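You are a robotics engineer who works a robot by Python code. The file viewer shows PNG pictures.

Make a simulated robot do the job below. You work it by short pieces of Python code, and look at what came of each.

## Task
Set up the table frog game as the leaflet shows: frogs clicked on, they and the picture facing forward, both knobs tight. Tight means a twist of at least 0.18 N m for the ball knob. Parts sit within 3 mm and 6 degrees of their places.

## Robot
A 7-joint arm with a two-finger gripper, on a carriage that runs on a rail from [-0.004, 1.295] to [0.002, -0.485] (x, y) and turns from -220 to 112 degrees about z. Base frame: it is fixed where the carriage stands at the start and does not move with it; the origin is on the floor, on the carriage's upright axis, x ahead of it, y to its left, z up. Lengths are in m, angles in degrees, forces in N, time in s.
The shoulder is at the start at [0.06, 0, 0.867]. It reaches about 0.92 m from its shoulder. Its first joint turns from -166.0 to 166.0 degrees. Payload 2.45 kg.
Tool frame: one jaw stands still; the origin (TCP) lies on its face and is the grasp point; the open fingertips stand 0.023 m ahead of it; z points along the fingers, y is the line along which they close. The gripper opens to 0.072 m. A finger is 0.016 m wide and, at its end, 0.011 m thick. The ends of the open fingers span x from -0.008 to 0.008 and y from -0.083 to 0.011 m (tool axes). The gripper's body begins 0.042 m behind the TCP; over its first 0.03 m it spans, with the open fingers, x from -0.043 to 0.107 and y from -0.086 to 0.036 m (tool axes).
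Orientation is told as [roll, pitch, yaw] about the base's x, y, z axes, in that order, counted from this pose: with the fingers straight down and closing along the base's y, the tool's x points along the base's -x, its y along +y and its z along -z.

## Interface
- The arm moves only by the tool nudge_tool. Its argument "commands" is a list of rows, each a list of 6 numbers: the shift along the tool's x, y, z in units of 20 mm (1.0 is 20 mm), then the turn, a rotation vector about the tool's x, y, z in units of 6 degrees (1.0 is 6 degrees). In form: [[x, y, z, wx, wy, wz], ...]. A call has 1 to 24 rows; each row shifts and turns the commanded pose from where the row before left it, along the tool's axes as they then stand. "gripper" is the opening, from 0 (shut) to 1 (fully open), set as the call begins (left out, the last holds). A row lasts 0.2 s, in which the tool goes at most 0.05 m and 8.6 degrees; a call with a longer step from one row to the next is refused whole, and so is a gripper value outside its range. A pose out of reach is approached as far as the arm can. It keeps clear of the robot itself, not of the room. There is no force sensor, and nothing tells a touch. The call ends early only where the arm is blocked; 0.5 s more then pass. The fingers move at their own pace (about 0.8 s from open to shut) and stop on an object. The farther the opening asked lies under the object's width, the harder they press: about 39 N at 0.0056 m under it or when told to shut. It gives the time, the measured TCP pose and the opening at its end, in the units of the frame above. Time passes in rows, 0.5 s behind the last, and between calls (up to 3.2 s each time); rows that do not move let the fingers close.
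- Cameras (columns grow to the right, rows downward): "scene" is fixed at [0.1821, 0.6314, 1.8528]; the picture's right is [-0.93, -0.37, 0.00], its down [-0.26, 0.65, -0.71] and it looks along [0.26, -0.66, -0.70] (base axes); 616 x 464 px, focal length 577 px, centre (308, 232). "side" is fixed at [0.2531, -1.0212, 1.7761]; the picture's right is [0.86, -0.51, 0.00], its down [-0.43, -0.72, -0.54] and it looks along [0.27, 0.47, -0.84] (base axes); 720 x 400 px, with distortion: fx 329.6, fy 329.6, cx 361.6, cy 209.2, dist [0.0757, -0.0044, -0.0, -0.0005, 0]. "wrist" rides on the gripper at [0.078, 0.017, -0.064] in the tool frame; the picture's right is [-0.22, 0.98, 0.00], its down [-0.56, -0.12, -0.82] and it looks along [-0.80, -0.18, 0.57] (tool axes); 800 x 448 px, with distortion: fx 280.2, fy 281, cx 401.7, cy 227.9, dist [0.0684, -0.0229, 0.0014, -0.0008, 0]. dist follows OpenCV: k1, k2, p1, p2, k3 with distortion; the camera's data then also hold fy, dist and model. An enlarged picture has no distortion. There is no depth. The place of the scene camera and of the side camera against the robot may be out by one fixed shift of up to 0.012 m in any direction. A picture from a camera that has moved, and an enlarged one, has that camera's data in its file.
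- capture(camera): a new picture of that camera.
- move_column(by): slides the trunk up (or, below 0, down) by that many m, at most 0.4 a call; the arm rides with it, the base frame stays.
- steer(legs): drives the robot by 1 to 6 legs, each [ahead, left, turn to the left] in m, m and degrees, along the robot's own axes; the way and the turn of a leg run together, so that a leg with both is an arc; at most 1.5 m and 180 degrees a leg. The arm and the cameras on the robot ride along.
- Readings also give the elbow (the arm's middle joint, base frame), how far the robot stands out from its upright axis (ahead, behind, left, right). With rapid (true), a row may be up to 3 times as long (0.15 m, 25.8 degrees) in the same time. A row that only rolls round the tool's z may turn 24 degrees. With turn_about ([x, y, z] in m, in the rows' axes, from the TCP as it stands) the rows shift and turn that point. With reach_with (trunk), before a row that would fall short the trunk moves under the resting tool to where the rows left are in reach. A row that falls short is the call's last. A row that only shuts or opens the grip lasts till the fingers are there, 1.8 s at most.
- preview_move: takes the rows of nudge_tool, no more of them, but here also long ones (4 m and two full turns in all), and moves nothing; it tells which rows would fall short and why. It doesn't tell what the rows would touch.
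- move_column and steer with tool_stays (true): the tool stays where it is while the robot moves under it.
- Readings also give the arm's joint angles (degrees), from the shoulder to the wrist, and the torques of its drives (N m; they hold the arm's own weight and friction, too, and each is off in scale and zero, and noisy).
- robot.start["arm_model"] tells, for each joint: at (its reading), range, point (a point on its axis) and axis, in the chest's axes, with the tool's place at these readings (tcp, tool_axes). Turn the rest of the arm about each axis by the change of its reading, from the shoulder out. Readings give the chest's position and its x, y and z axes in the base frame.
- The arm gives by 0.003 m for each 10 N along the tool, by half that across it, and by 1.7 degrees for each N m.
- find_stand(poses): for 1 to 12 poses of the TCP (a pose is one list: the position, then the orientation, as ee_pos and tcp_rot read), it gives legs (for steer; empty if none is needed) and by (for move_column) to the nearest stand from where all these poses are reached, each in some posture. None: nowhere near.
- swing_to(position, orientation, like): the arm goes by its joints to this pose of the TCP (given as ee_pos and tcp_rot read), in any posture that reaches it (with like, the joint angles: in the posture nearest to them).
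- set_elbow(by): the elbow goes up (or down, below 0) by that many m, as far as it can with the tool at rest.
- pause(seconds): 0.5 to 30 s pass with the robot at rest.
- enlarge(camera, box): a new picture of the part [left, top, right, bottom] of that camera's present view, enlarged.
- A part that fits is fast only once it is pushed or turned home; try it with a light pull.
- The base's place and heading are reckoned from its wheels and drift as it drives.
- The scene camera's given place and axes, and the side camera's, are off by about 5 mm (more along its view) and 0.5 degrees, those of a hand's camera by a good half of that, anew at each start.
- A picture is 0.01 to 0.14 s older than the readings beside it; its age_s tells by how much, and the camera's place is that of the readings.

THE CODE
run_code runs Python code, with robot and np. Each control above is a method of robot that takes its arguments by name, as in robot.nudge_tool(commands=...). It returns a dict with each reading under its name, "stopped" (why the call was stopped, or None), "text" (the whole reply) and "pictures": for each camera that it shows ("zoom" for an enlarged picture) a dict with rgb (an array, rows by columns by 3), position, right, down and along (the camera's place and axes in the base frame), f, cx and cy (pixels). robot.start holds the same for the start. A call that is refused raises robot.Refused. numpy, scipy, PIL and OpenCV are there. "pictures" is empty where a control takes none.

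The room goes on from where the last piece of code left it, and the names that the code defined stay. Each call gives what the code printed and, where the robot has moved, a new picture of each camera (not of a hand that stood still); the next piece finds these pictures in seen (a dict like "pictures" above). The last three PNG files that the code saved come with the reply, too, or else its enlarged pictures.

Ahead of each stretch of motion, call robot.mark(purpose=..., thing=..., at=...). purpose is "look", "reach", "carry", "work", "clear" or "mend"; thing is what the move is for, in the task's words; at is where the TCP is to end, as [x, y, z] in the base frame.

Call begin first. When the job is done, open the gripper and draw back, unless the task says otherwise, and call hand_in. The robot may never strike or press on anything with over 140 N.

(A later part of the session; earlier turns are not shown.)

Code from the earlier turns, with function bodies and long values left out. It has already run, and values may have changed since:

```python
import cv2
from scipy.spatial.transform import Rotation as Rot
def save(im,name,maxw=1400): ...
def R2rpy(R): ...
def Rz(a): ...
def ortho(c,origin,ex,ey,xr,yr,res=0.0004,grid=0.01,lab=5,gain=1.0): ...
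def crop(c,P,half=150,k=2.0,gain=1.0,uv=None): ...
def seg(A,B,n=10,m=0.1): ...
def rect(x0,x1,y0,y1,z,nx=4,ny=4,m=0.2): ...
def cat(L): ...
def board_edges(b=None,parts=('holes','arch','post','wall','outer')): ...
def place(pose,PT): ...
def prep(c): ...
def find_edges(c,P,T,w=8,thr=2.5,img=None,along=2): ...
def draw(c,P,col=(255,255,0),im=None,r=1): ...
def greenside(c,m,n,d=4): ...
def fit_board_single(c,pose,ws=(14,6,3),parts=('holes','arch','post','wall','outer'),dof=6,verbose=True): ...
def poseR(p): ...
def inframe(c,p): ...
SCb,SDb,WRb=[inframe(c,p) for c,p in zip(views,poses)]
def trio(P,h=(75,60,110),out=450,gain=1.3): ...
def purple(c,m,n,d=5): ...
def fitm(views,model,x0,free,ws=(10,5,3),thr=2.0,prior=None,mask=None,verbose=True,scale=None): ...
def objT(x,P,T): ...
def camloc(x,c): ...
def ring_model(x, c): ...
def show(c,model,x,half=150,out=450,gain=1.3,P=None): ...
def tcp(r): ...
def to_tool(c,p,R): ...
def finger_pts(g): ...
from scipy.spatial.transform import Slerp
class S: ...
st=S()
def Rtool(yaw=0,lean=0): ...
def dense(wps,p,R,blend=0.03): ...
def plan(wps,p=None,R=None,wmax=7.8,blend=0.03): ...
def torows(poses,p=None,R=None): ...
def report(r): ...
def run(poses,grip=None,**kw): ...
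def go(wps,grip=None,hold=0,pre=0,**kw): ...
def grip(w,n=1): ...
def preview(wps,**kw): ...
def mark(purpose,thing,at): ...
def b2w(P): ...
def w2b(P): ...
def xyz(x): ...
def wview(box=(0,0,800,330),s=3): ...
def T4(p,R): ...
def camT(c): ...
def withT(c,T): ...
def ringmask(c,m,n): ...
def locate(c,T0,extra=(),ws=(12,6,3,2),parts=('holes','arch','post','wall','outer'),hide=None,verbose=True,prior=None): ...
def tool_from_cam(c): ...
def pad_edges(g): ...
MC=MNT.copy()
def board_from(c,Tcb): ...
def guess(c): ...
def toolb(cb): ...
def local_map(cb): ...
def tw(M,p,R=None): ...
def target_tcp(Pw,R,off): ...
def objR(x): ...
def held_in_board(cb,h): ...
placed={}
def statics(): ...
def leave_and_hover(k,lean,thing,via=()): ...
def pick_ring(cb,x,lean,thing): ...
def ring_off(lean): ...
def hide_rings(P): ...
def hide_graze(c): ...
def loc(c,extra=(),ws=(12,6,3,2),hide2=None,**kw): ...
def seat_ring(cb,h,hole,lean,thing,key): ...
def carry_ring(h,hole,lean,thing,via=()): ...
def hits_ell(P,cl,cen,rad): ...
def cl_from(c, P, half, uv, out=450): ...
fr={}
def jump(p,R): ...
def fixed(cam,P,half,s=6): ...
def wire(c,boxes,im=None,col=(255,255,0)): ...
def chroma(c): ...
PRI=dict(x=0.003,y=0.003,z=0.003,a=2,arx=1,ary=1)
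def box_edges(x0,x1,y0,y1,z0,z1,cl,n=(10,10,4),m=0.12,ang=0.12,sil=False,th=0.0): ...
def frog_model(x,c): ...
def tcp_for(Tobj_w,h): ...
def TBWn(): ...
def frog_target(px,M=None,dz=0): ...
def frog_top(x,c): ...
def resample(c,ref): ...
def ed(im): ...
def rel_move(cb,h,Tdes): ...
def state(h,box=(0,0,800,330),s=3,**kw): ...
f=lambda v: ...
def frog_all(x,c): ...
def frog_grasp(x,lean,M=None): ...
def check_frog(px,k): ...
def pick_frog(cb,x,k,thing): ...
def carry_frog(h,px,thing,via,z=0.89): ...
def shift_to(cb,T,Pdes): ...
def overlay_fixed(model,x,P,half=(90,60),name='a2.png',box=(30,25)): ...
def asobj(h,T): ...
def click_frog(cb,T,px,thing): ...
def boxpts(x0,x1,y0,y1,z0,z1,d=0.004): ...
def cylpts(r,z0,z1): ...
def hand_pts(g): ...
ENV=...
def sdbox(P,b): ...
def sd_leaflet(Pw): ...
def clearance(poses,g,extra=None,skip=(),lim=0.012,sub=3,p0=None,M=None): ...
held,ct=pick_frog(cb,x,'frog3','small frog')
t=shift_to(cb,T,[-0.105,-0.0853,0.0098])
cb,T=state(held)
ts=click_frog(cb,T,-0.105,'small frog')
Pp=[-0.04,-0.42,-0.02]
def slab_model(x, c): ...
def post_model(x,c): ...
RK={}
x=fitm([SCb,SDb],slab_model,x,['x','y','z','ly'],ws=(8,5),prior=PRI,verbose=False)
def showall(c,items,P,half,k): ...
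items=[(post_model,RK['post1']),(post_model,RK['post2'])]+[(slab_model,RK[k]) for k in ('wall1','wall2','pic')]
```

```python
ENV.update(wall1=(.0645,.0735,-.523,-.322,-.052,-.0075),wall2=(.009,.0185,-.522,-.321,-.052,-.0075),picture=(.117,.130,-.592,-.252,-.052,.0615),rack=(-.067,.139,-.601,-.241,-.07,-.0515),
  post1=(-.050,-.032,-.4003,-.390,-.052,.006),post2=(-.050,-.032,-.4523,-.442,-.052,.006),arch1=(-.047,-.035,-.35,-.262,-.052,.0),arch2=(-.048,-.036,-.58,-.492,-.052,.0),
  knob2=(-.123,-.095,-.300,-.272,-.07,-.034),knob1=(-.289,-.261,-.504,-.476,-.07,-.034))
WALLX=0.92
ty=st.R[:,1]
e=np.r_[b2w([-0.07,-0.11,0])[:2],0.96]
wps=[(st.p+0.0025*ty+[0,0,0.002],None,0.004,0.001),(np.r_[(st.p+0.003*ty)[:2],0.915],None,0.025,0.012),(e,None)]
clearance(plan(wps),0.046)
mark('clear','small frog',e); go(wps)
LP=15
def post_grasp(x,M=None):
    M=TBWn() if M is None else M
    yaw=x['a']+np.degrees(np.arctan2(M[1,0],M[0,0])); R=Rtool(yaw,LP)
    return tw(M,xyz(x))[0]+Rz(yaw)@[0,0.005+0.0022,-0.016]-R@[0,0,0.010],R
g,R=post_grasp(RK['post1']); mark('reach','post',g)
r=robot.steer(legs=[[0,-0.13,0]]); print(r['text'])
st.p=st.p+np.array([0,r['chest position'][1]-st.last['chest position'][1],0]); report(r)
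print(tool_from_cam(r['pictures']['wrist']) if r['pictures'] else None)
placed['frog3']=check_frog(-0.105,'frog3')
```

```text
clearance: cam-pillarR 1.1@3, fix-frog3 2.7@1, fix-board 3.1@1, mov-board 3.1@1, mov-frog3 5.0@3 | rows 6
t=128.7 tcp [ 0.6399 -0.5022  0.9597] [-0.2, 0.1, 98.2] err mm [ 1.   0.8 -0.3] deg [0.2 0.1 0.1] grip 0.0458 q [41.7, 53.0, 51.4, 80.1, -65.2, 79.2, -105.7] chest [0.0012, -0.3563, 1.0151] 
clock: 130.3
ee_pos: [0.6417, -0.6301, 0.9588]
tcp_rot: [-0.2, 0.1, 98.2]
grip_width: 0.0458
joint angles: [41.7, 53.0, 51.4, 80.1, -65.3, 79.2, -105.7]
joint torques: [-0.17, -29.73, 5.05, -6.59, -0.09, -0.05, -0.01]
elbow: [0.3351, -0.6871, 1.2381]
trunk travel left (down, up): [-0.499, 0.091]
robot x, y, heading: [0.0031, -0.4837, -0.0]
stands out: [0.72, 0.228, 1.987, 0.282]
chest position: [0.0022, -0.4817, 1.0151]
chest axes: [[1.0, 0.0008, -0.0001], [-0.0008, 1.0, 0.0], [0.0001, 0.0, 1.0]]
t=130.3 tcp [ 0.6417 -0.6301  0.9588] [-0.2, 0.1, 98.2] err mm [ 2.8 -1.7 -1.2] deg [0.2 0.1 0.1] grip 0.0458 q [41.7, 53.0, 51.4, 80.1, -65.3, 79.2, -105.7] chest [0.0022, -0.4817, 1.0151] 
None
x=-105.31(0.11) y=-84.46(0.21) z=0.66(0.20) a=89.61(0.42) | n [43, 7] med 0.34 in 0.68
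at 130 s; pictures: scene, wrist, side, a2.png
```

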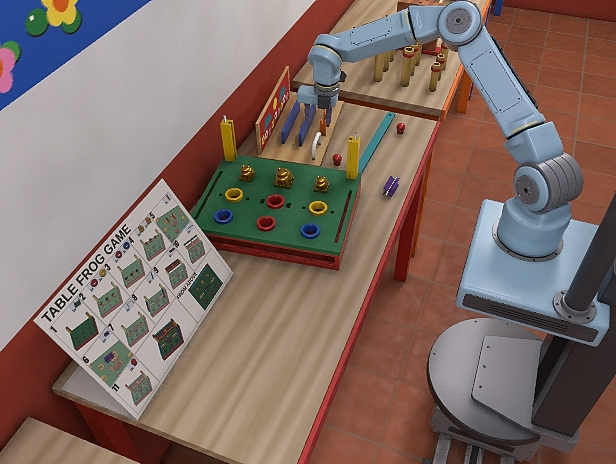

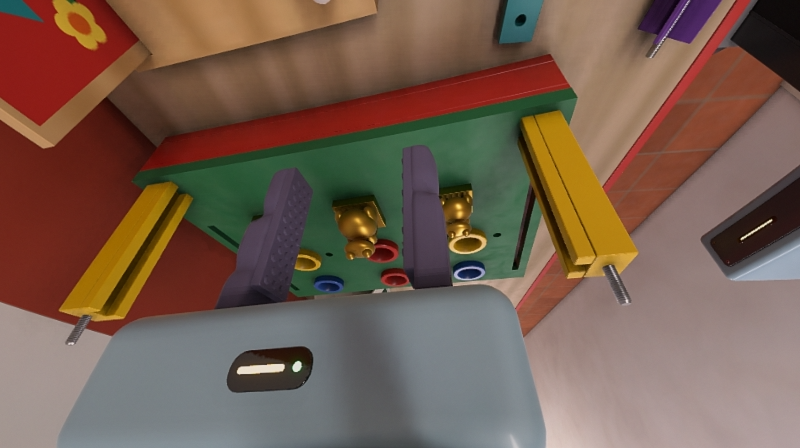

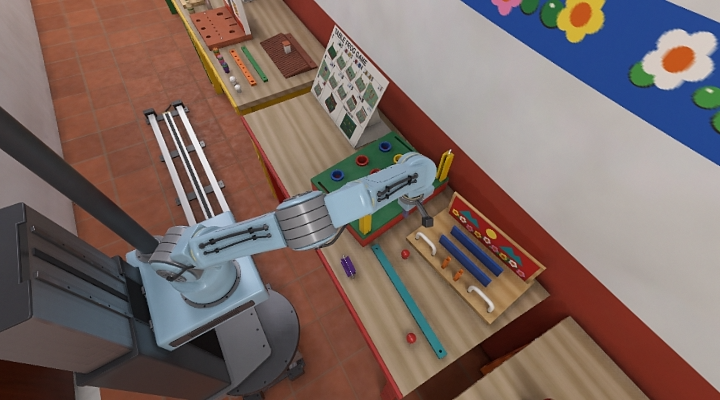

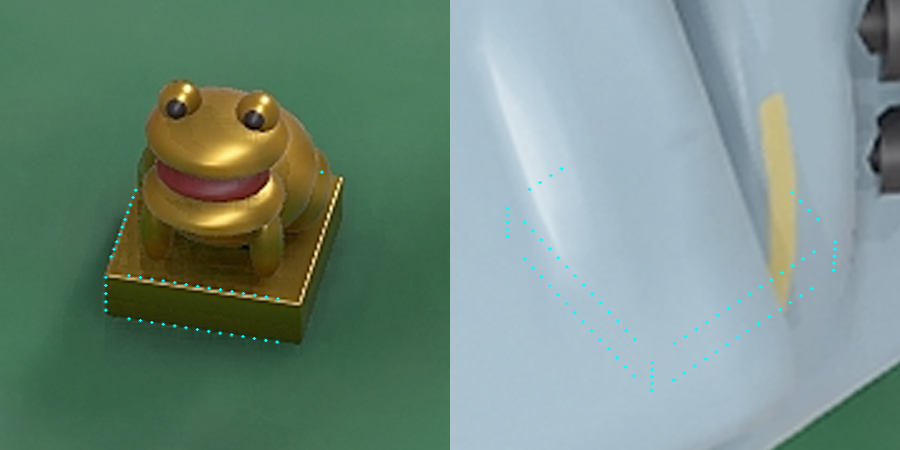

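```python
VP=wview((0,0,800,380),4); VPb=loc(VP,ws=(25,12,6,3,2))
B=board_from(VP,camT(VPb)); print(B[:3,3],np.degrees(Rot.from_matrix(B[:3,:3]).as_rotvec()).round(2)); print(tool_from_cam(VP)[:3,3]-st.p)
def pillar_model(x,c):
    # x: sign s; board frame directly
    s=x['s']; cl=c['position'].copy(); L=[]
    xa,xb,xc=x['xi'],x['xg'],x['xo']; ya,yb=x['yc']-x['hw'],x['yc']+x['hw']; g0,g1=x['yc']-x['gw'],x['yc']+x['gw']; H=x['H']
    cl[0]*=s
    P,T,V=box_edges(xa,xc,ya,yb,0,H,cl,(8,10,24),m=0.08,ang=0.1)
    V&=~((np.abs(P[:,0]-xa)<1e-6)&(P[:,1]>g0-0.001)&(P[:,1]<g1+0.001))
    Q=[seg([xa,g0,0],[xa,g0,H],24,.08),seg([xa,g1,0],[xa,g1,H],24,.08),seg([xa,g0,H],[xb,g0,H],5,.2),seg([xa,g1,H],[xb,g1,H],5,.2),seg([xb,g0,H],[xb,g1,H],5,.2)]
    Vq=np.r_[np.full(48,cl[0]<xa-0.02),np.full(15,cl[2]>H+0.02)]
    P=np.vstack([P,cat(Q)[0]]);T=np.vstack([T,cat(Q)[1]]); m=np.array([s,1,1])
    return P*m,T*m,np.r_[V,Vq]
PL={}
for s in (-1,1):
    x=dict(s=s,xi=.162,xg=.171,xo=.190,yc=-.155,hw=.013,gw=.0054,H=.128)
    x=fitm([SCb,SDb,VPb],pillar_model,x,['H'],ws=(10,6),verbose=False)
    PL[s]=fitm([SCb,SDb,VPb],pillar_model,x,['xi','xg','xo','yc','hw','gw','H'],ws=(5,3,2))
im=VPb['rgb'].copy()
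for s in (-1,1):
    o=pillar_model(PL[s],VPb); im=draw(VPb,o[0][o[2]],(0,255,255),im,2)
save(draw(VPb,board_edges()[0],im=im,r=2),'a1.png',1600)
def m(x,c):
    o=frog_all(x,c); cl=camloc(x,c); Pl=(o[0]-xyz(x))@objR(x); s=x['w']/0.0468
    return o[0],o[1],o[2]&~hits_ell(Pl,cl,np.array([-0.001,0,x['h']+0.016*s]),np.array([0.0215,0.0215,0.017])*s)&~hits_ell(Pl,cl,np.array([0.010*s,0,x['h']+0.033*s]),np.array([0.017,0.02,0.016])*s)
frog_vis=m
scf=fixed('scene',[-0.105,-0.085,0.01],(30,25))
placed['frog3']=fitm([scf,VPb],frog_vis,dict(fr['frog3'],x=-0.105,y=-0.085,z=0.0005,a=90),['x','y','z','a'],ws=(6,4,2),thr=1.5,prior=PRI)
```

```text
locate d mm [-0.58 -0.96 -1.26] deg [-0.02  0.07  0.21] sd [0.06 0.03 0.02] n [206] med 0.07 in 0.99
[ 0.6922 -0.3825  0.8286] [-0.05 -0.2   8.37]
[ 0.0033 -0.0022  0.    ]
xi=162.32(0.01) xg=171.37(0.03) xo=189.87(0.01) yc=-154.80(0.02) hw=12.67(0.02) gw=4.83(0.03) H=124.60(0.01) | n [135, 136, 152] med 0.22 in 0.97
xi=162.30(0.02) xg=170.70(0.08) xo=189.49(0.03) yc=-155.07(0.01) hw=12.85(0.01) gw=4.77(0.01) H=124.78(0.02) | n [178, 179, 168] med 0.25 in 0.92
x=-104.99(0.03) y=-84.28(0.04) z=-0.35(0.04) a=89.74(0.13) | n [44, 32] med 0.26 in 0.80
at 130 s; pictures: a1.png
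```

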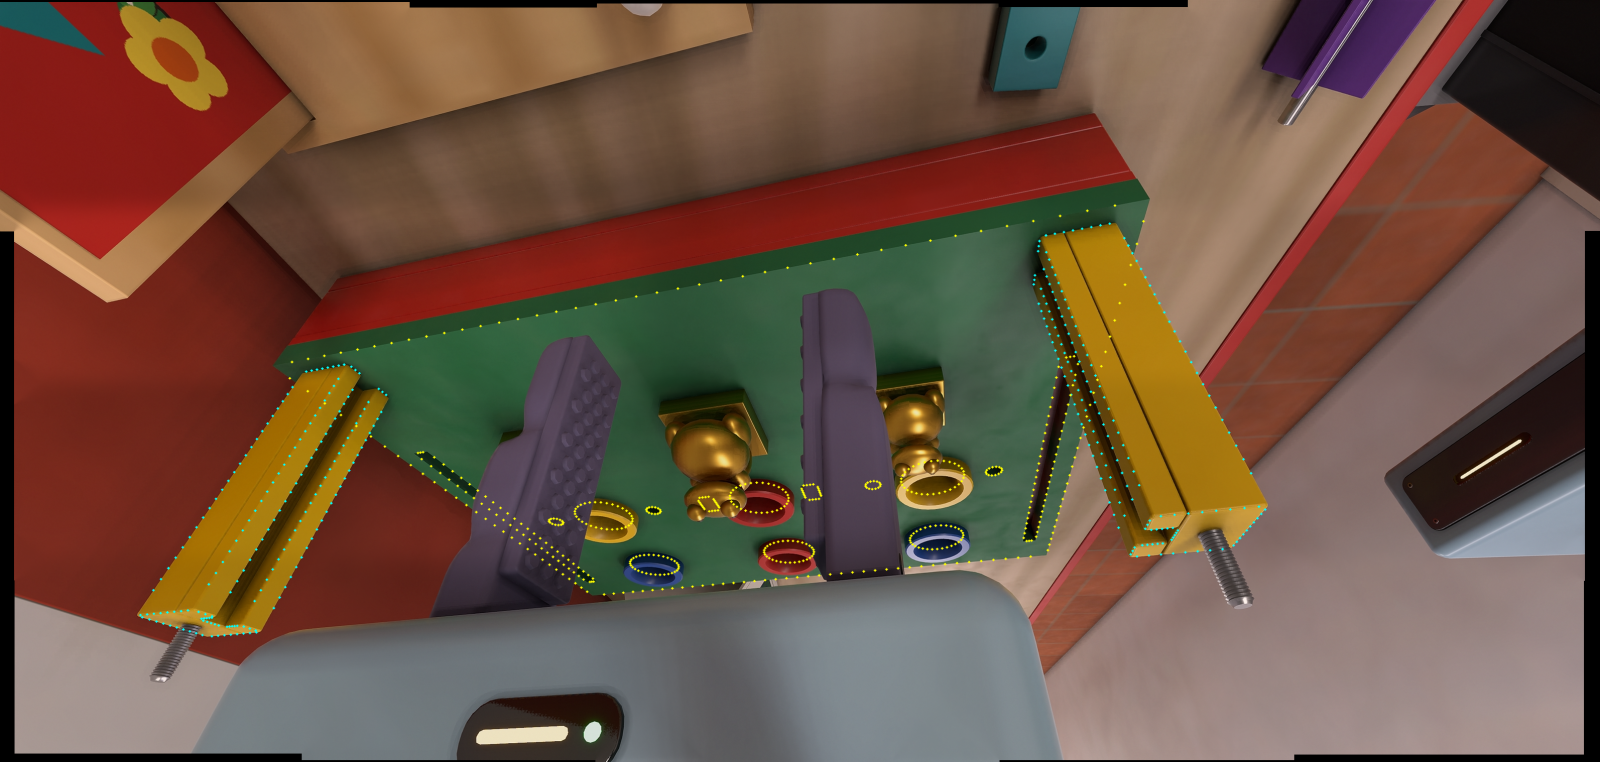

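```python
st.p=st.p+[0.002,-0.002,0]; BW=np.array([0.6915,-0.3828,0.829,8.33])
ENV['pillarR']=(-.190,-.162,-.168,-.142,0,.125); ENV['pillarL']=(.162,.190,-.168,-.142,0,.125)
def safe_go(wps,g,extra=None,skip=(),need=0.004,ignore=(),grip=None,**kw):
    ps=plan(wps,**kw); b=clearance(ps,g,extra,skip)
    bad={k:v for k,v in b.items() if v[0]<need and k not in ignore and not any(k[0]==i for i in ignore) and not any(k[1]==i for i in ignore)}
    assert not bad, bad
    r=preview(wps,**kw); assert 'every row' in r['text']
    return run(ps,grip)
g,R=post_grasp(RK['post1']); mark('reach','post',g)
safe_go([(g+[0,0.02,0.09],R),(g+[0,0,0.042],R,0.025)],0.03,grip=0.024)
c=wview((130,0,670,290),4); cb=withT(c,guess(c))
x=fitm([cb],post_model,RK['post1'],['x','y','z'],ws=(25,12,6,3),prior=PRI); print(xyz(x)-xyz(RK['post1']))
save(show(cb,post_model,x,350,900,P=xyz(x)-[0,0,0.02]),'a1.png')
```

```text
clearance: fix-post1 11.4@15 | rows 15
15 rows: every row is in reach
t=133.6 tcp [ 0.7039 -0.7738  0.8702] [0.1, -15.2, 9.2] err mm [-0.7 -0.7 -0.4] deg [-0.1 -0.2 -0. ] grip 0.0236 q [43.9, 65.9, 40.4, 61.5, -51.7, 59.4, -32.8] chest [0.0022, -0.4821, 1.0149] 
x=-39.51(0.35) y=-397.53(0.09) z=5.39(0.32) | n [74] med 0.68 in 0.66
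[ 0.0014 -0.0023 -0.0006]
at 134 s; pictures: scene, wrist, side, a1.png
```

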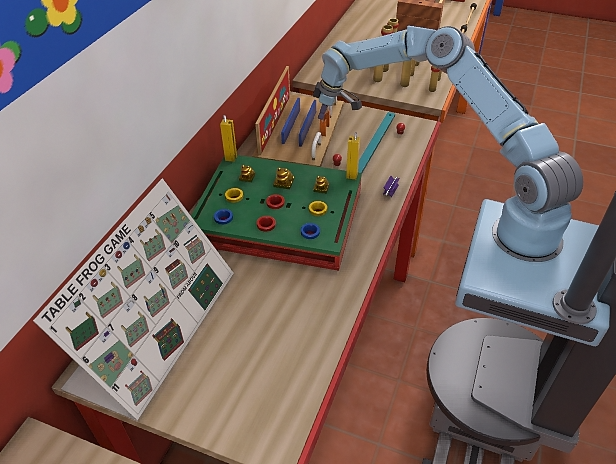

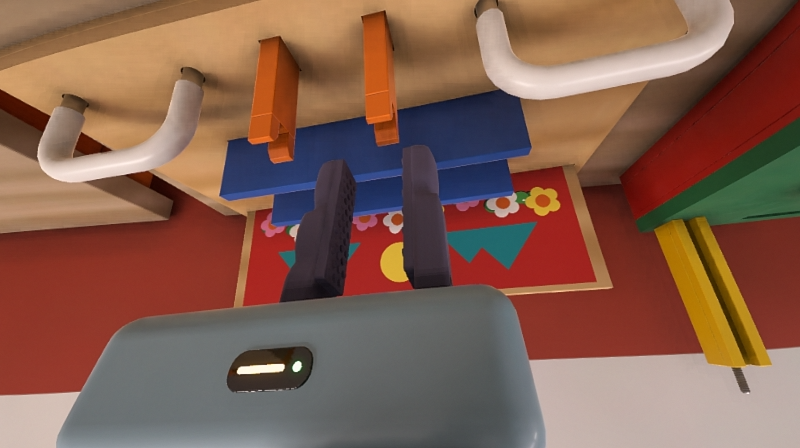

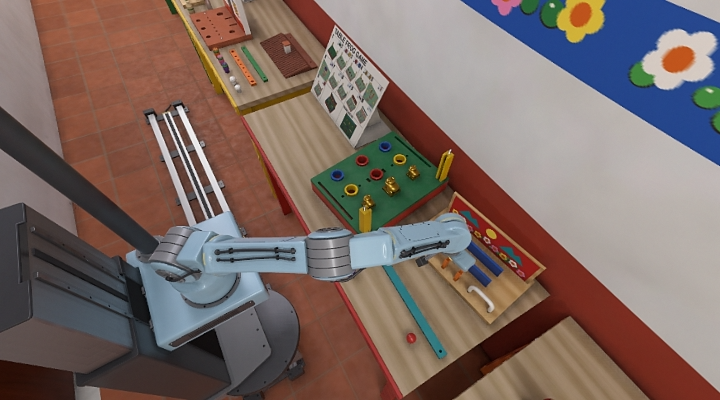

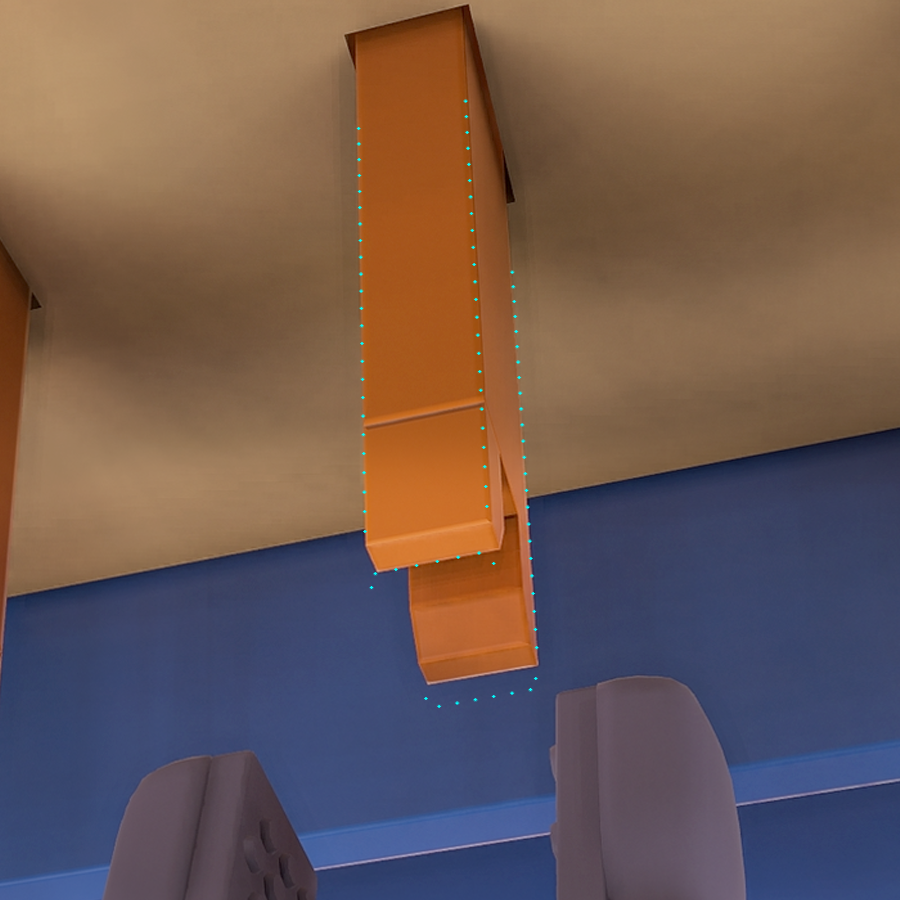

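```python
def post_model(x,c):
    cl=camloc(x,c); lx,ly=x['lx']/2,x['ly']/2
    P,T,V=box_edges(-lx,lx,-ly,ly,-x['hv'],0,cl,(8,8,24),m=0.08,ang=0.1)
    if not x.get('bot'): V&=P[:,2]>-x['hv']+1e-6
    V&=~((P[:,2]>-1e-6)&(np.abs(P[:,0])<lx-0.0025))
    s=np.sign(cl[0]); pf=x.get('pf',0.003); sd=x.get('sd',0.014)
    # the near outer top edge is faint: use inner one, and the seam
    V&=~((P[:,2]>-1e-6)&(np.abs(P[:,0]-s*lx)<1e-6)&(abs(cl[0])>abs(cl[1])))
    Q=cat([seg([s*(lx-pf),-ly,0],[s*(lx-pf),ly,0],8,.1),seg([s*lx,-ly,-sd],[s*lx,ly,-sd],8,.1)])
    return objT(x,np.vstack([P,Q[0]]),np.vstack([T,Q[1]]))+(np.r_[V,np.full(16,abs(cl[0])>abs(cl[1]))],)
x0=dict(RK['post1'],pf=0.003,sd=0.014); x0['x']-=0.000; x0['y']-=0.002; x0['z']-=0.002
x=fitm([cb],post_model,x0,['x','y','z'],ws=(12,6),prior=PRI)
x=fitm([cb],post_model,x,['x','y','z','pf','sd'],ws=(8,4,3),prior=dict(PRI,pf=0.0003,sd=0.0005)); print(xyz(x)-xyz(RK['post1']))
x2=dict(RK['post2'],pf=x['pf'],sd=x['sd']); 
for k in 'xyz': x2[k]+=x[k]-RK['post1'][k]
x2=fitm([cb],post_model,x2,['x','y','z'],ws=(8,4,3),prior=PRI); print(xyz(x2)-xyz(RK['post2']))
save(np.hstack([show(cb,post_model,x2,350,800,P=xyz(x2)-[0,0,0.02]),show(cb,post_model,x,350,800,P=xyz(x)-[0,0,0.02])]),'a1.png')
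```

```text
x=-40.08(0.40) y=-397.39(0.11) z=3.30(0.34) | n [93] med 0.93 in 0.59
x=-39.72(0.30) y=-397.52(0.08) z=3.11(0.23) pf=2.77(0.08) sd=14.00(0.43) | n [80] med 0.58 in 0.81
[ 0.0012 -0.0023 -0.0028]
x=-41.17(0.15) y=-449.89(0.12) z=4.25(0.13) | n [92] med 0.36 in 0.72
[-0.0002 -0.0027 -0.0015]
at 134 s; pictures: a1.png
```

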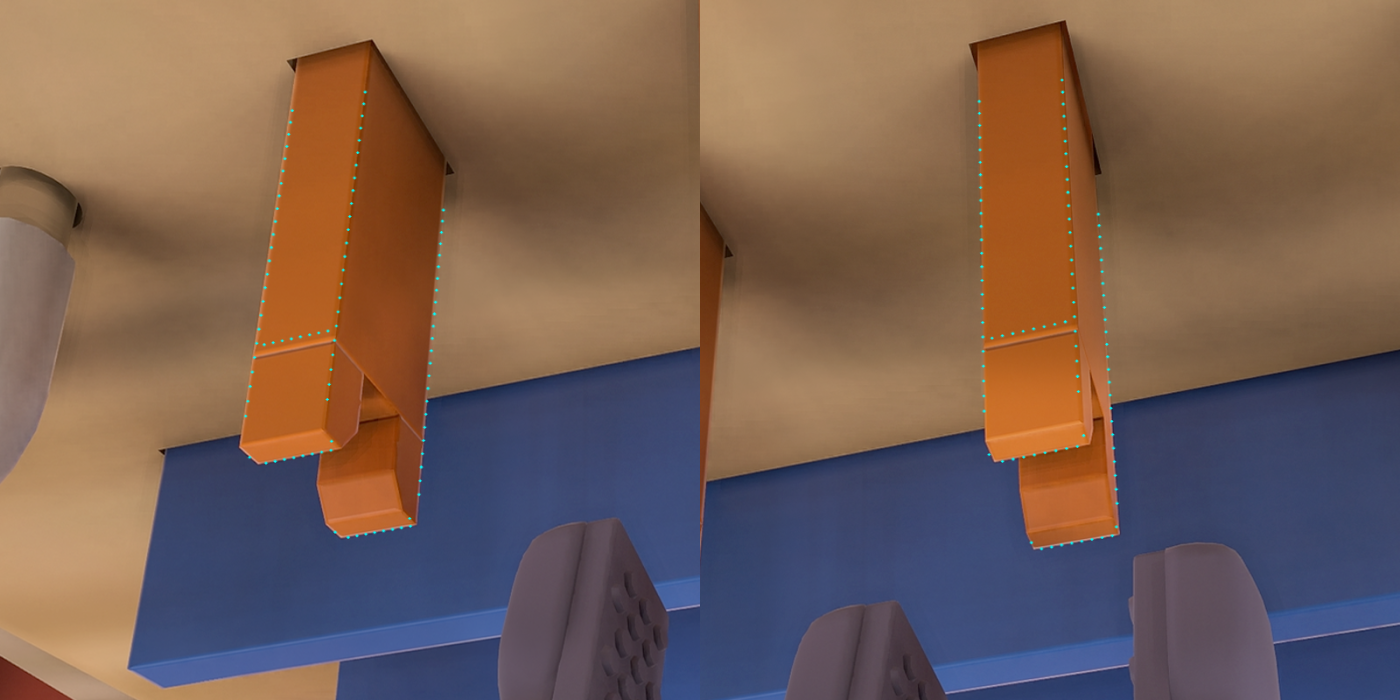

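```python
for k in ('post1','post2'): RK[k].update(pf=0.0028,sd=0.013,a=-0.2,arx=0,ary=0,lx=0.018,ly=0.010)
x2=dict(RK['post2']); x2['y']-=0.0026; x2['z']-=0.0015
x2=fitm([cb],post_model,x2,['x','y','z'],ws=(8,4,3),prior=PRI); print(xyz(x2)-xyz(RK['post2']))
x=dict(RK['post1']); x['y']-=0.0024; x['z']-=0.0015
x=fitm([cb],post_model,x,['x','y','z'],ws=(8,4,3),prior=PRI); print(xyz(x)-xyz(RK['post1']))
def pick_post(cb,x):
    g,R=post_grasp(x,local_map(cb)); mark('reach','post',g)
    go([(g+[0,0,0.028],R,0.012),(g,R,0.012)],blend=0.003)
    run([(g-0.0011*R[:,1],R)],0.002)
    c=wview((300,20,450,300),5); ct=withT(c,MC); Rg=Rtool(0,LP).T
    o=np.array([0,-0.006,0.010])+Rg@[0,0,0.016]
    h=dict(x,x=o[0],y=o[1],z=o[2],a=0,Rb=Rg)
    h=fitm([ct],post_model,h,['x','y','z'],ws=(20,10,5,3),prior=PRI); print(o)
    save(show(ct,post_model,h,(400,700),900,P=xyz(h)+Rg@[0,0,-0.025]),'a2.png'); return h,ct
held,ct=pick_post(cb,x)
```

```text
x=-40.11(0.19) y=-450.94(0.15) z=3.37(0.16) | n [98] med 0.51 in 0.72
[ 0.0009 -0.0037 -0.0024]
x=-41.93(0.29) y=-396.93(0.07) z=4.94(0.25) | n [92] med 0.64 in 0.92
[-0.001  -0.0017 -0.001 ]
t=135.0 tcp [ 0.7041 -0.7746  0.8276] [-0.2, -15.2, 8.3] err mm [-0.4 -0.2  0.1] deg [ 0.1 -0.2 -0.2] grip 0.0236 q [43.3, 69.2, 38.8, 61.8, -51.7, 54.8, -29.9] chest [0.0021, -0.482, 1.0149] 
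t=135.7 tcp [ 0.704  -0.7765  0.8285] [-0.2, -15.2, 8.3] err mm [-0.7 -1.   1. ] deg [ 0.1 -0.2 -0.2] grip 0.0092 q [43.3, 69.3, 38.8, 61.5, -51.7, 54.9, -30.1] chest [0.0022, -0.482, 1.0149] 
x=-4.88(0.31) y=-6.30(0.10) z=-4.83(0.26) | n [76] med 1.07 in 0.57
[-0.0041 -0.006  -0.0055]
at 136 s; pictures: scene, wrist, side, a2.png
```

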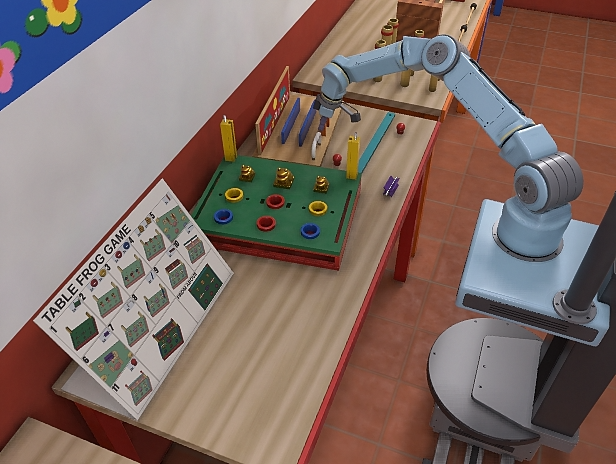

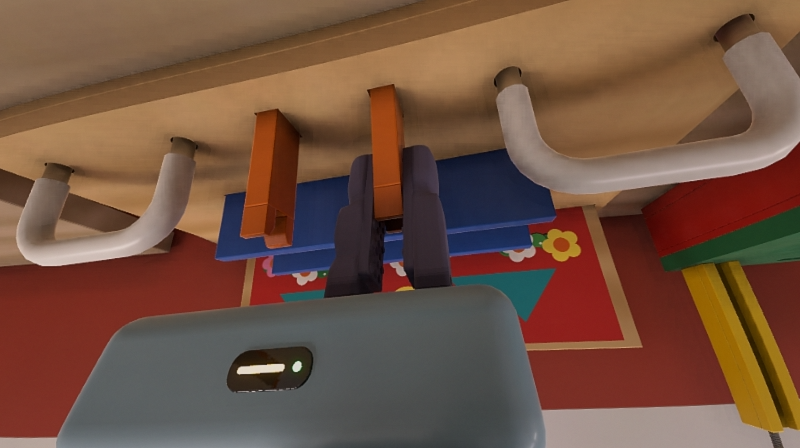

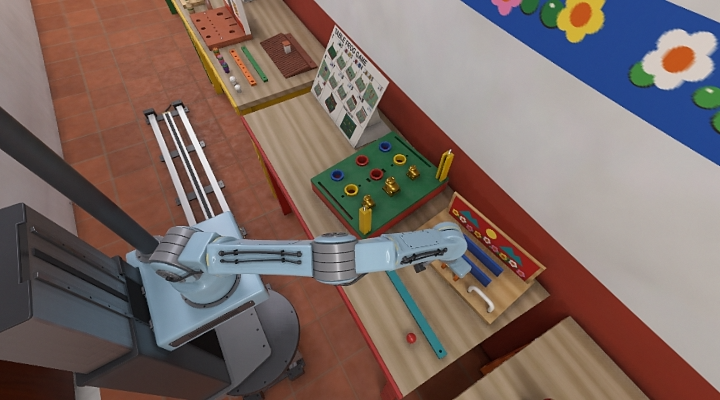

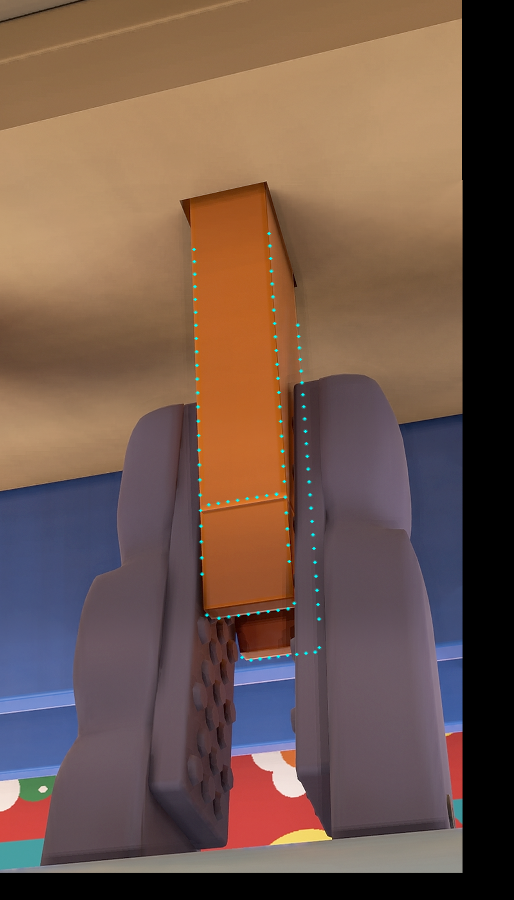

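```python
def heldpts(h,box): return boxpts(*box,0.003)@objR(h).T+xyz(h)
def carry_post(h,px):
    t,R=tcp_for(TBWn()@T4([px,0,0.058],Rz(90)),h); mark('carry','post',t); z=0.968
    Rm=Slerp([0,1],Rot.from_matrix([st.R,R]))([0.8])[0].as_matrix()
    wps=[(st.p+[0,0,0.02],None,0.008,0.002),(np.r_[st.p[:2],0.94],None),(np.r_[b2w([px*0.8,-0.13,0])[:2],z],Rm),(np.r_[t[:2],z],R),(t+[0,0,0.024],R,0.025)]
    safe_go(wps,0.010,heldpts(h,(-.009,.009,-.005,.005,-.07,0)),ignore=[('held','rack')],blend=0.025)
    c=wview((0,0,800,300),4); cb=loc(c,ws=(25,12,6,3,2)); return cb
del ENV['post1']
cb=carry_post(held,0.036)
T=held_in_board(cb,held); print(T[:3,3]*1000)
save(draw(cb,board_edges()[0],r=1.5),'a1.png',1400)
cs=overlay_fixed(post_model,asobj(held,T)|dict(hv=0.07,bot=1),[0.036,0,0.04],half=(130,90),box=(30,28))
```

```text
clearance: held-rack -8.8@1, held-table 5.8@1, held-ring00 7.3@21 | rows 21
21 rows: every row is in reach
t=140.3 tcp [ 0.7231 -0.3806  0.9029] [-0.3, -14.8, 98.2] err mm [ 1.7  1.3 -2.2] deg [0.3 0.2 0.1] grip 0.0092 q [16.7, 68.0, 54.3, 59.8, -60.2, 81.1, -95.7] chest [0.0023, -0.4821, 1.0156] 
locate d mm [ 0.77 -1.72 -0.81] deg [0.02 0.12 0.1 ] sd [0.02 0.03 0.02] n [172] med 0.22 in 0.81
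[36.9107 -0.9737 81.1758]
at 140 s; pictures: scene, wrist, side, a1.png, a2.png
```

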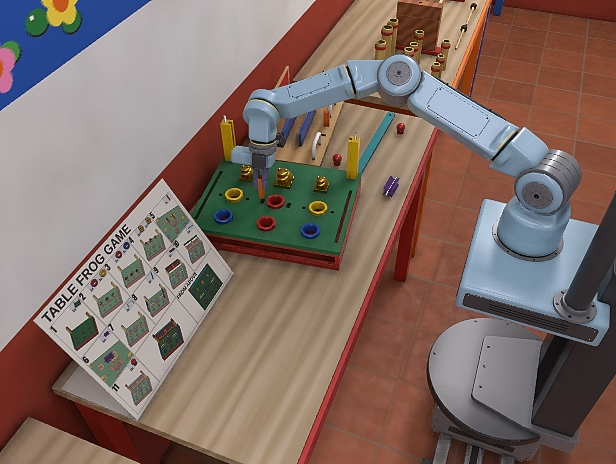

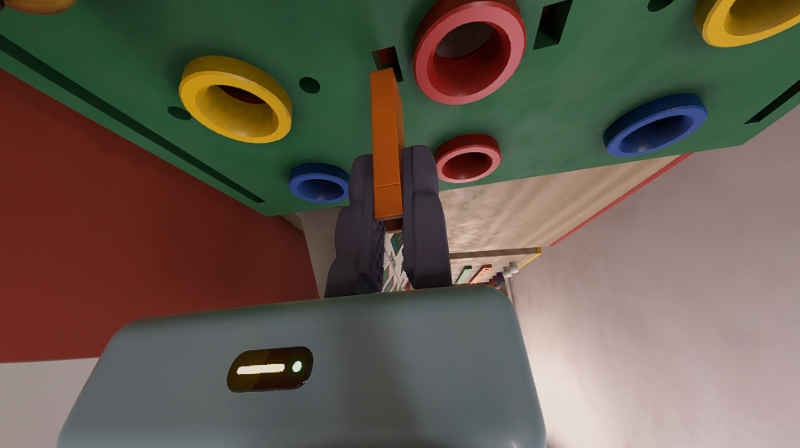

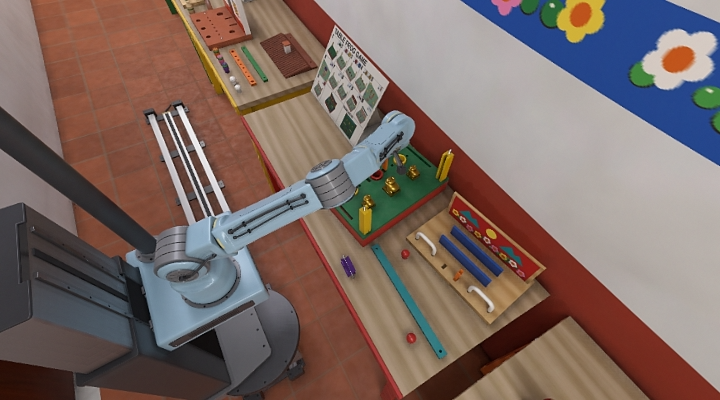

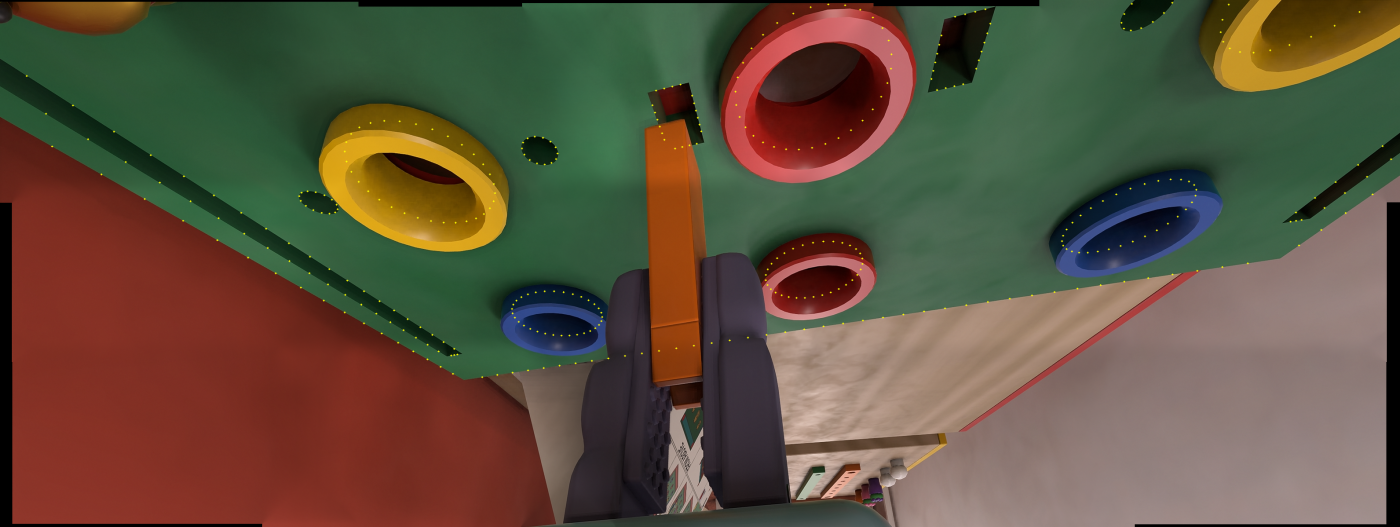

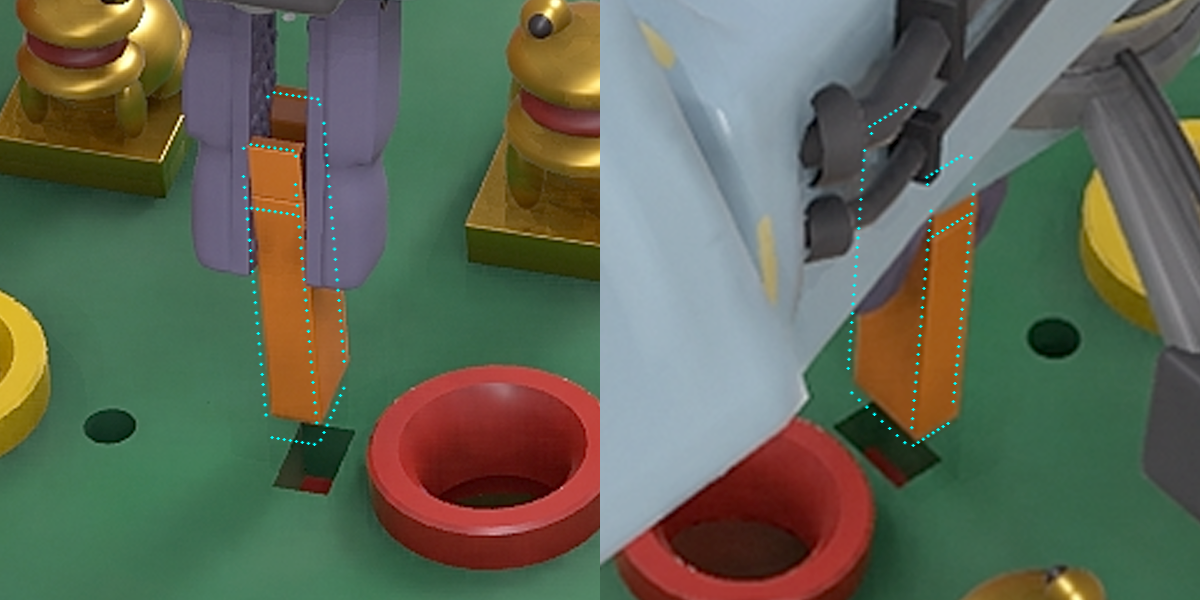

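```python
def colmask(test,d=4):
    def f(c,m,n):
        im=c['rgb']; H,W=im.shape[:2]; res=[]
        for sg in (-1,1):
            q=np.clip((m+sg*d*n).astype(int),0,[W-1,H-1]); res.append(im[q[:,1],q[:,0]].astype(float))
        ok=test(res[0])^test(res[1])
        arm=lambda p:(p[:,2]>p[:,0]*1.03)&(p[:,1]>p[:,0])&(p[:,2]<p[:,0]*1.45)&(p[:,2]>p[:,1]*0.98)
        return ok&~arm(res[0])&~arm(res[1])
    return f
orange=lambda p:(p[:,0]>1.45*p[:,1])&(p[:,1]>1.3*p[:,2])
def foot_model(x,c):
    # origin: centre of the bottom face; silhouette only
    cl=camloc(x,c); lx,ly=x['lx']/2,x['ly']/2
    P,T,V=box_edges(-lx,lx,-ly,ly,0,x['L'],cl,x.get('n',(14,10,40)),m=0.07,sil=True)
    if x.get('fork'): V&=~((P[:,2]>x['L']-1e-6)&(np.abs(P[:,0])<lx-0.0025))
    return objT(x,P,T)+(V,)
def fit_foot(views,x,free,test,ws=(14,7,4,2.5),prior=None,d=4):
    return fitm([chroma(v) for v in views],foot_model,x,free,ws=ws,mask=colmask(test,d),prior=prior or dict(PRI,L=0.004,lx=0.0002,ly=0.0002))
x=dict(x=0.0366,y=-0.0012,z=0.0145,a=90,arx=0,ary=0,lx=0.0179,ly=0.0099,L=0.067,fork=1)
x=fit_foot([cb]+cs,x,['x','y','z','a','arx','ary','L'],orange)
x=fit_foot([cb]+cs,x,['x','y','z','a','arx','ary','L','lx','ly'],orange,ws=(3,2))
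def tri_show(views,model,x,P,halves,name='a1.png',out=500): save(np.hstack([cv2.resize(show(c,model,x,h,out,P=P),(out,out)) for c,h in zip(views,halves)]),name,1600)
tri_show([cb]+cs,foot_model,x,xyz(x)+[0,0,0.025],(480,110,80))
```

```text
x=36.78(0.02) y=-2.87(0.05) z=14.64(0.05) a=90.20(0.06) arx=0.41(0.11) ary=-0.38(0.04) L=66.15(0.05) | n [81, 62, 70] med 0.25 in 0.97
x=36.77(0.01) y=-2.92(0.04) z=14.70(0.04) a=89.63(0.06) arx=0.39(0.08) ary=-0.40(0.03) L=66.10(0.05) lx=17.96(0.05) ly=10.05(0.02) | n [78, 62, 71] med 0.18 in 0.99
at 140 s; pictures: a1.png
```

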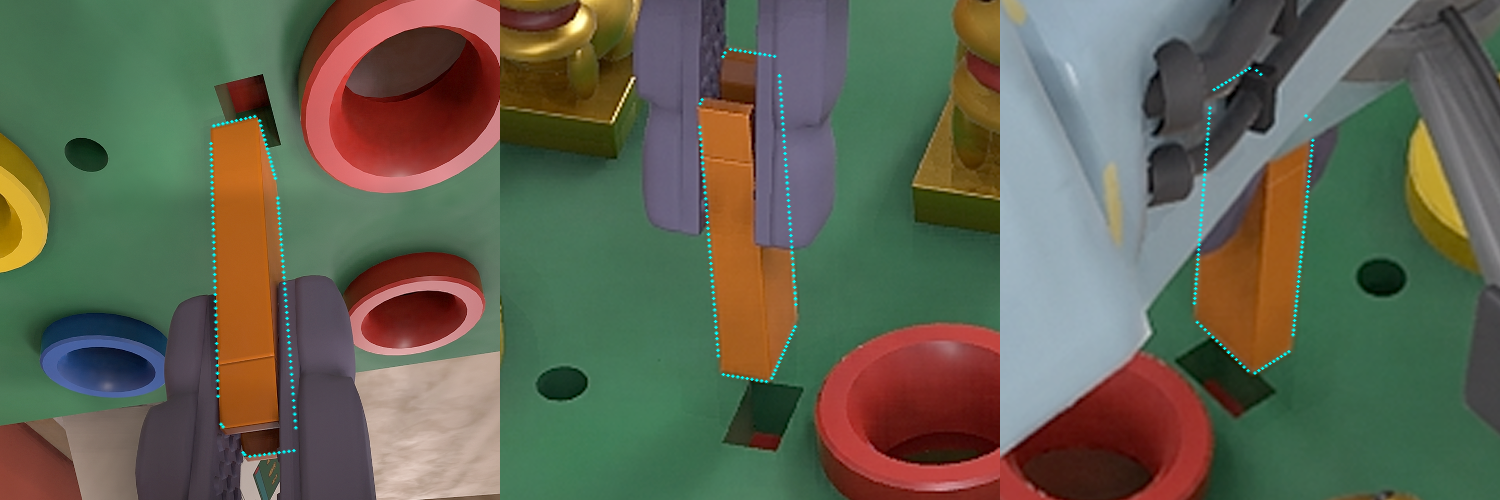

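```python
def hold_from(cb,x):
    T=np.linalg.inv(toolb(cb))@T4(xyz(x),objR(x)); return dict(x,x=T[0,3],y=T[1,3],z=T[2,3],Rb=T[:3,:3],a=0,arx=0,ary=0)
x.update(lx=0.018,ly=0.010,L=0.0661,a=89.9); held=hold_from(cb,x); print(xyz(held))
t,R=rel_move(cb,held,T4([0.036,0,0.0015],Rz(90))); mark('carry','post',t-[0,0,0.0135])
go([(t+[0,0,0.004],R,0.006),(t,R,0.004)],blend=0.002)
cb,T=state(held,(0,0,800,300),4)
save(show(cb,foot_model,asobj(held,T),250,700,P=T[:3,3]),'a1.png')
```

```text
[ 0.014  -0.0061  0.0589]
t=141.4 tcp [ 0.7204 -0.3794  0.8923] [0.2, -14.7, 98.5] err mm [-0.2 -0.8  0.4] deg [ 0.2 -0.1 -0.2] grip 0.0092 q [16.2, 68.9, 53.9, 59.9, -60.3, 80.4, -95.6] chest [0.0022, -0.482, 1.0156] 
locate d mm [ 0.47  1.56 -1.27] deg [-0.08  0.27  0.17] sd [0.02 0.02 0.02] n [163] med 0.22 in 0.82
held in board [35.34  0.02  2.53] [ 0.05 -0.25 90.38]
at 141 s; pictures: scene, wrist, side, a1.png
```

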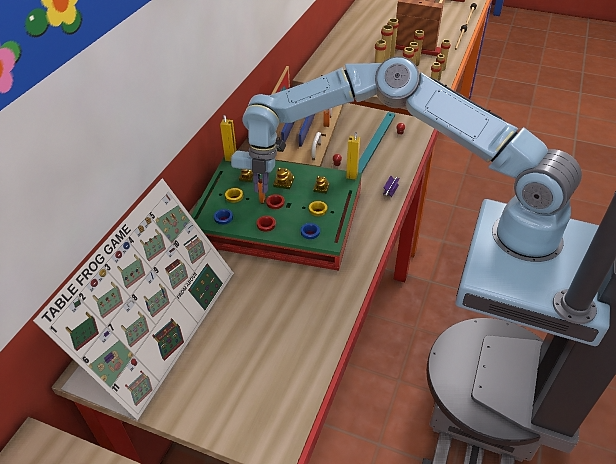

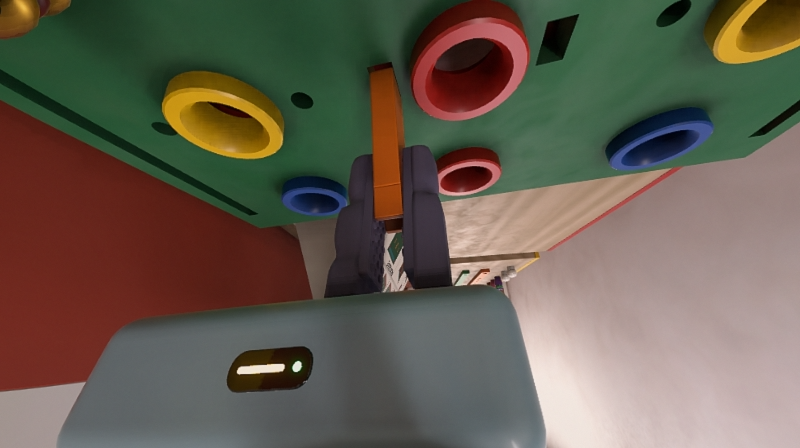

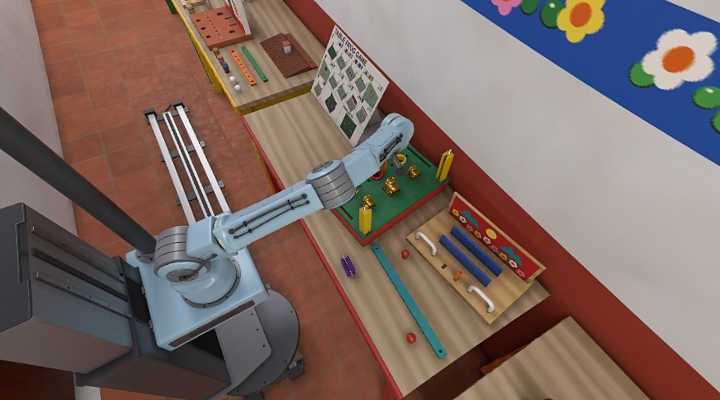

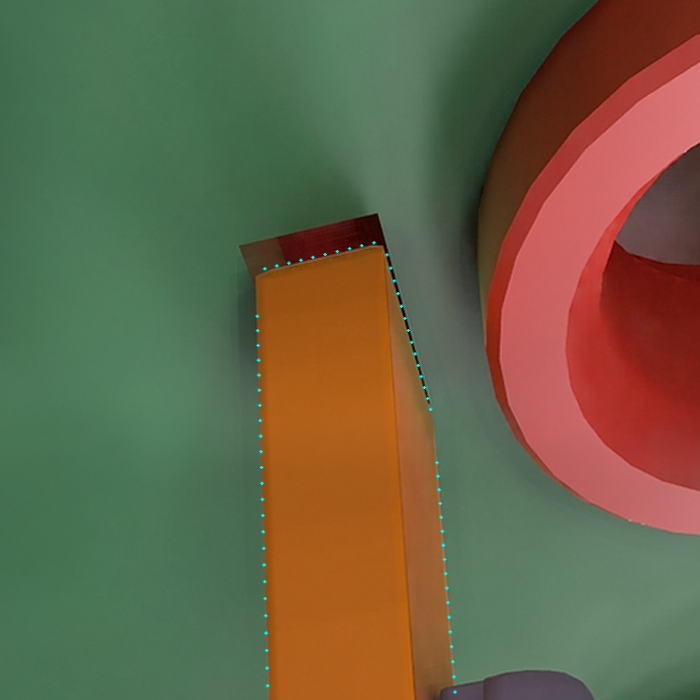

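```python
t1=shift_to(cb,T,[0.036,-0.0001,0.0012]); t2=shift_to(cb,T,[0.036,-0.0001,-0.003])
go([(t1,None,0.002),(t2,None,0.002)],blend=0); print(st.last['joint torques'])
cb,T=state(held,(0,0,800,300),4)
save(show(cb,foot_model,asobj(held,T),250,700,P=T[:3,3]),'a1.png')
```

```text
t=142.4 tcp [ 0.7219 -0.378   0.8867] [0.2, -14.7, 98.5] err mm [0.7 0.7 0.3] deg [ 0.2 -0.1 -0.2] grip 0.0092 q [16.2, 69.4, 53.7, 60.0, -60.3, 79.8, -95.4] chest [0.0022, -0.482, 1.0156] 
[-0.78, -34.23, 5.79, -5.37, 0.32, 0.03, -0.1]
locate d mm [ 0.79 -0.02  0.48] deg [0.02 0.19 0.17] sd [0.02 0.02 0.01] n [159] med 0.19 in 0.82
held in board [35.62  0.06 -3.06] [ 0.04 -0.25 90.36]
at 142 s; pictures: scene, wrist, side, a1.png
```

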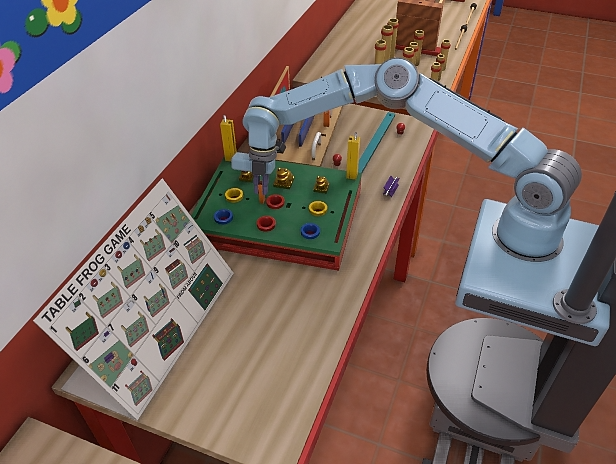

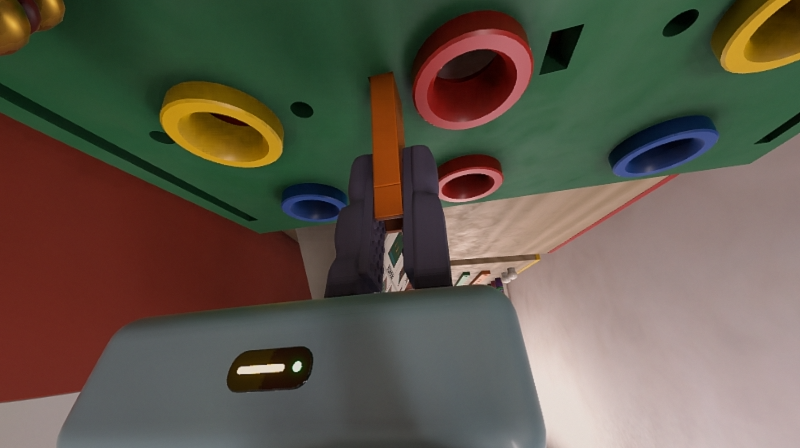

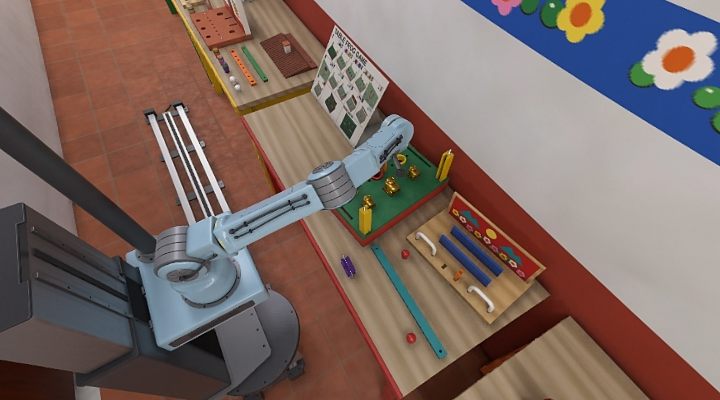

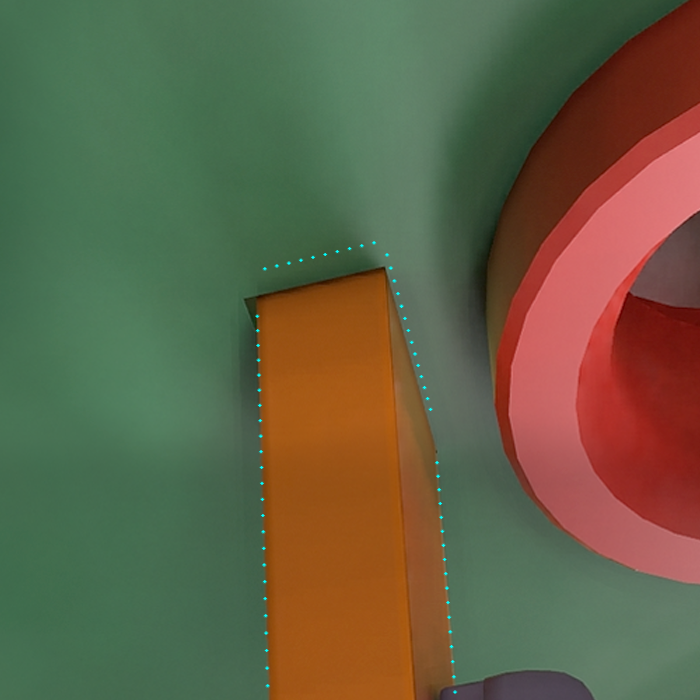

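```python
t=shift_to(cb,T,[0.0359,0,-0.017]); mark('work','post',t)
go([(t,None,0.005)]); print(st.last['joint torques'])
cb,T=state(held,(0,0,800,300),4)
save(show(cb,foot_model,asobj(held,T),450,700,P=T[:3,3]+[0,0,0.035]),'a1.png')
```

```text
t=143.4 tcp [ 0.7206 -0.3792  0.8755] [0.2, -14.8, 98.5] err mm [-0.9 -0.5  3. ] deg [ 0.2 -0.2 -0.2] grip 0.0092 q [16.2, 70.2, 53.4, 60.2, -60.2, 78.6, -95.0] chest [0.0015, -0.4818, 1.0159] 
[0.25, -27.58, 3.98, -3.75, -0.1, -0.26, -0.11]
locate d mm [ 0.01  0.14 -0.75] deg [-0.02  0.03  0.16] sd [0.02 0.02 0.01] n [154] med 0.18 in 0.82
held in board [ 35.79  -0.21 -13.03] [-0.1  -0.33 90.35]
at 143 s; pictures: scene, wrist, side, a1.png
```

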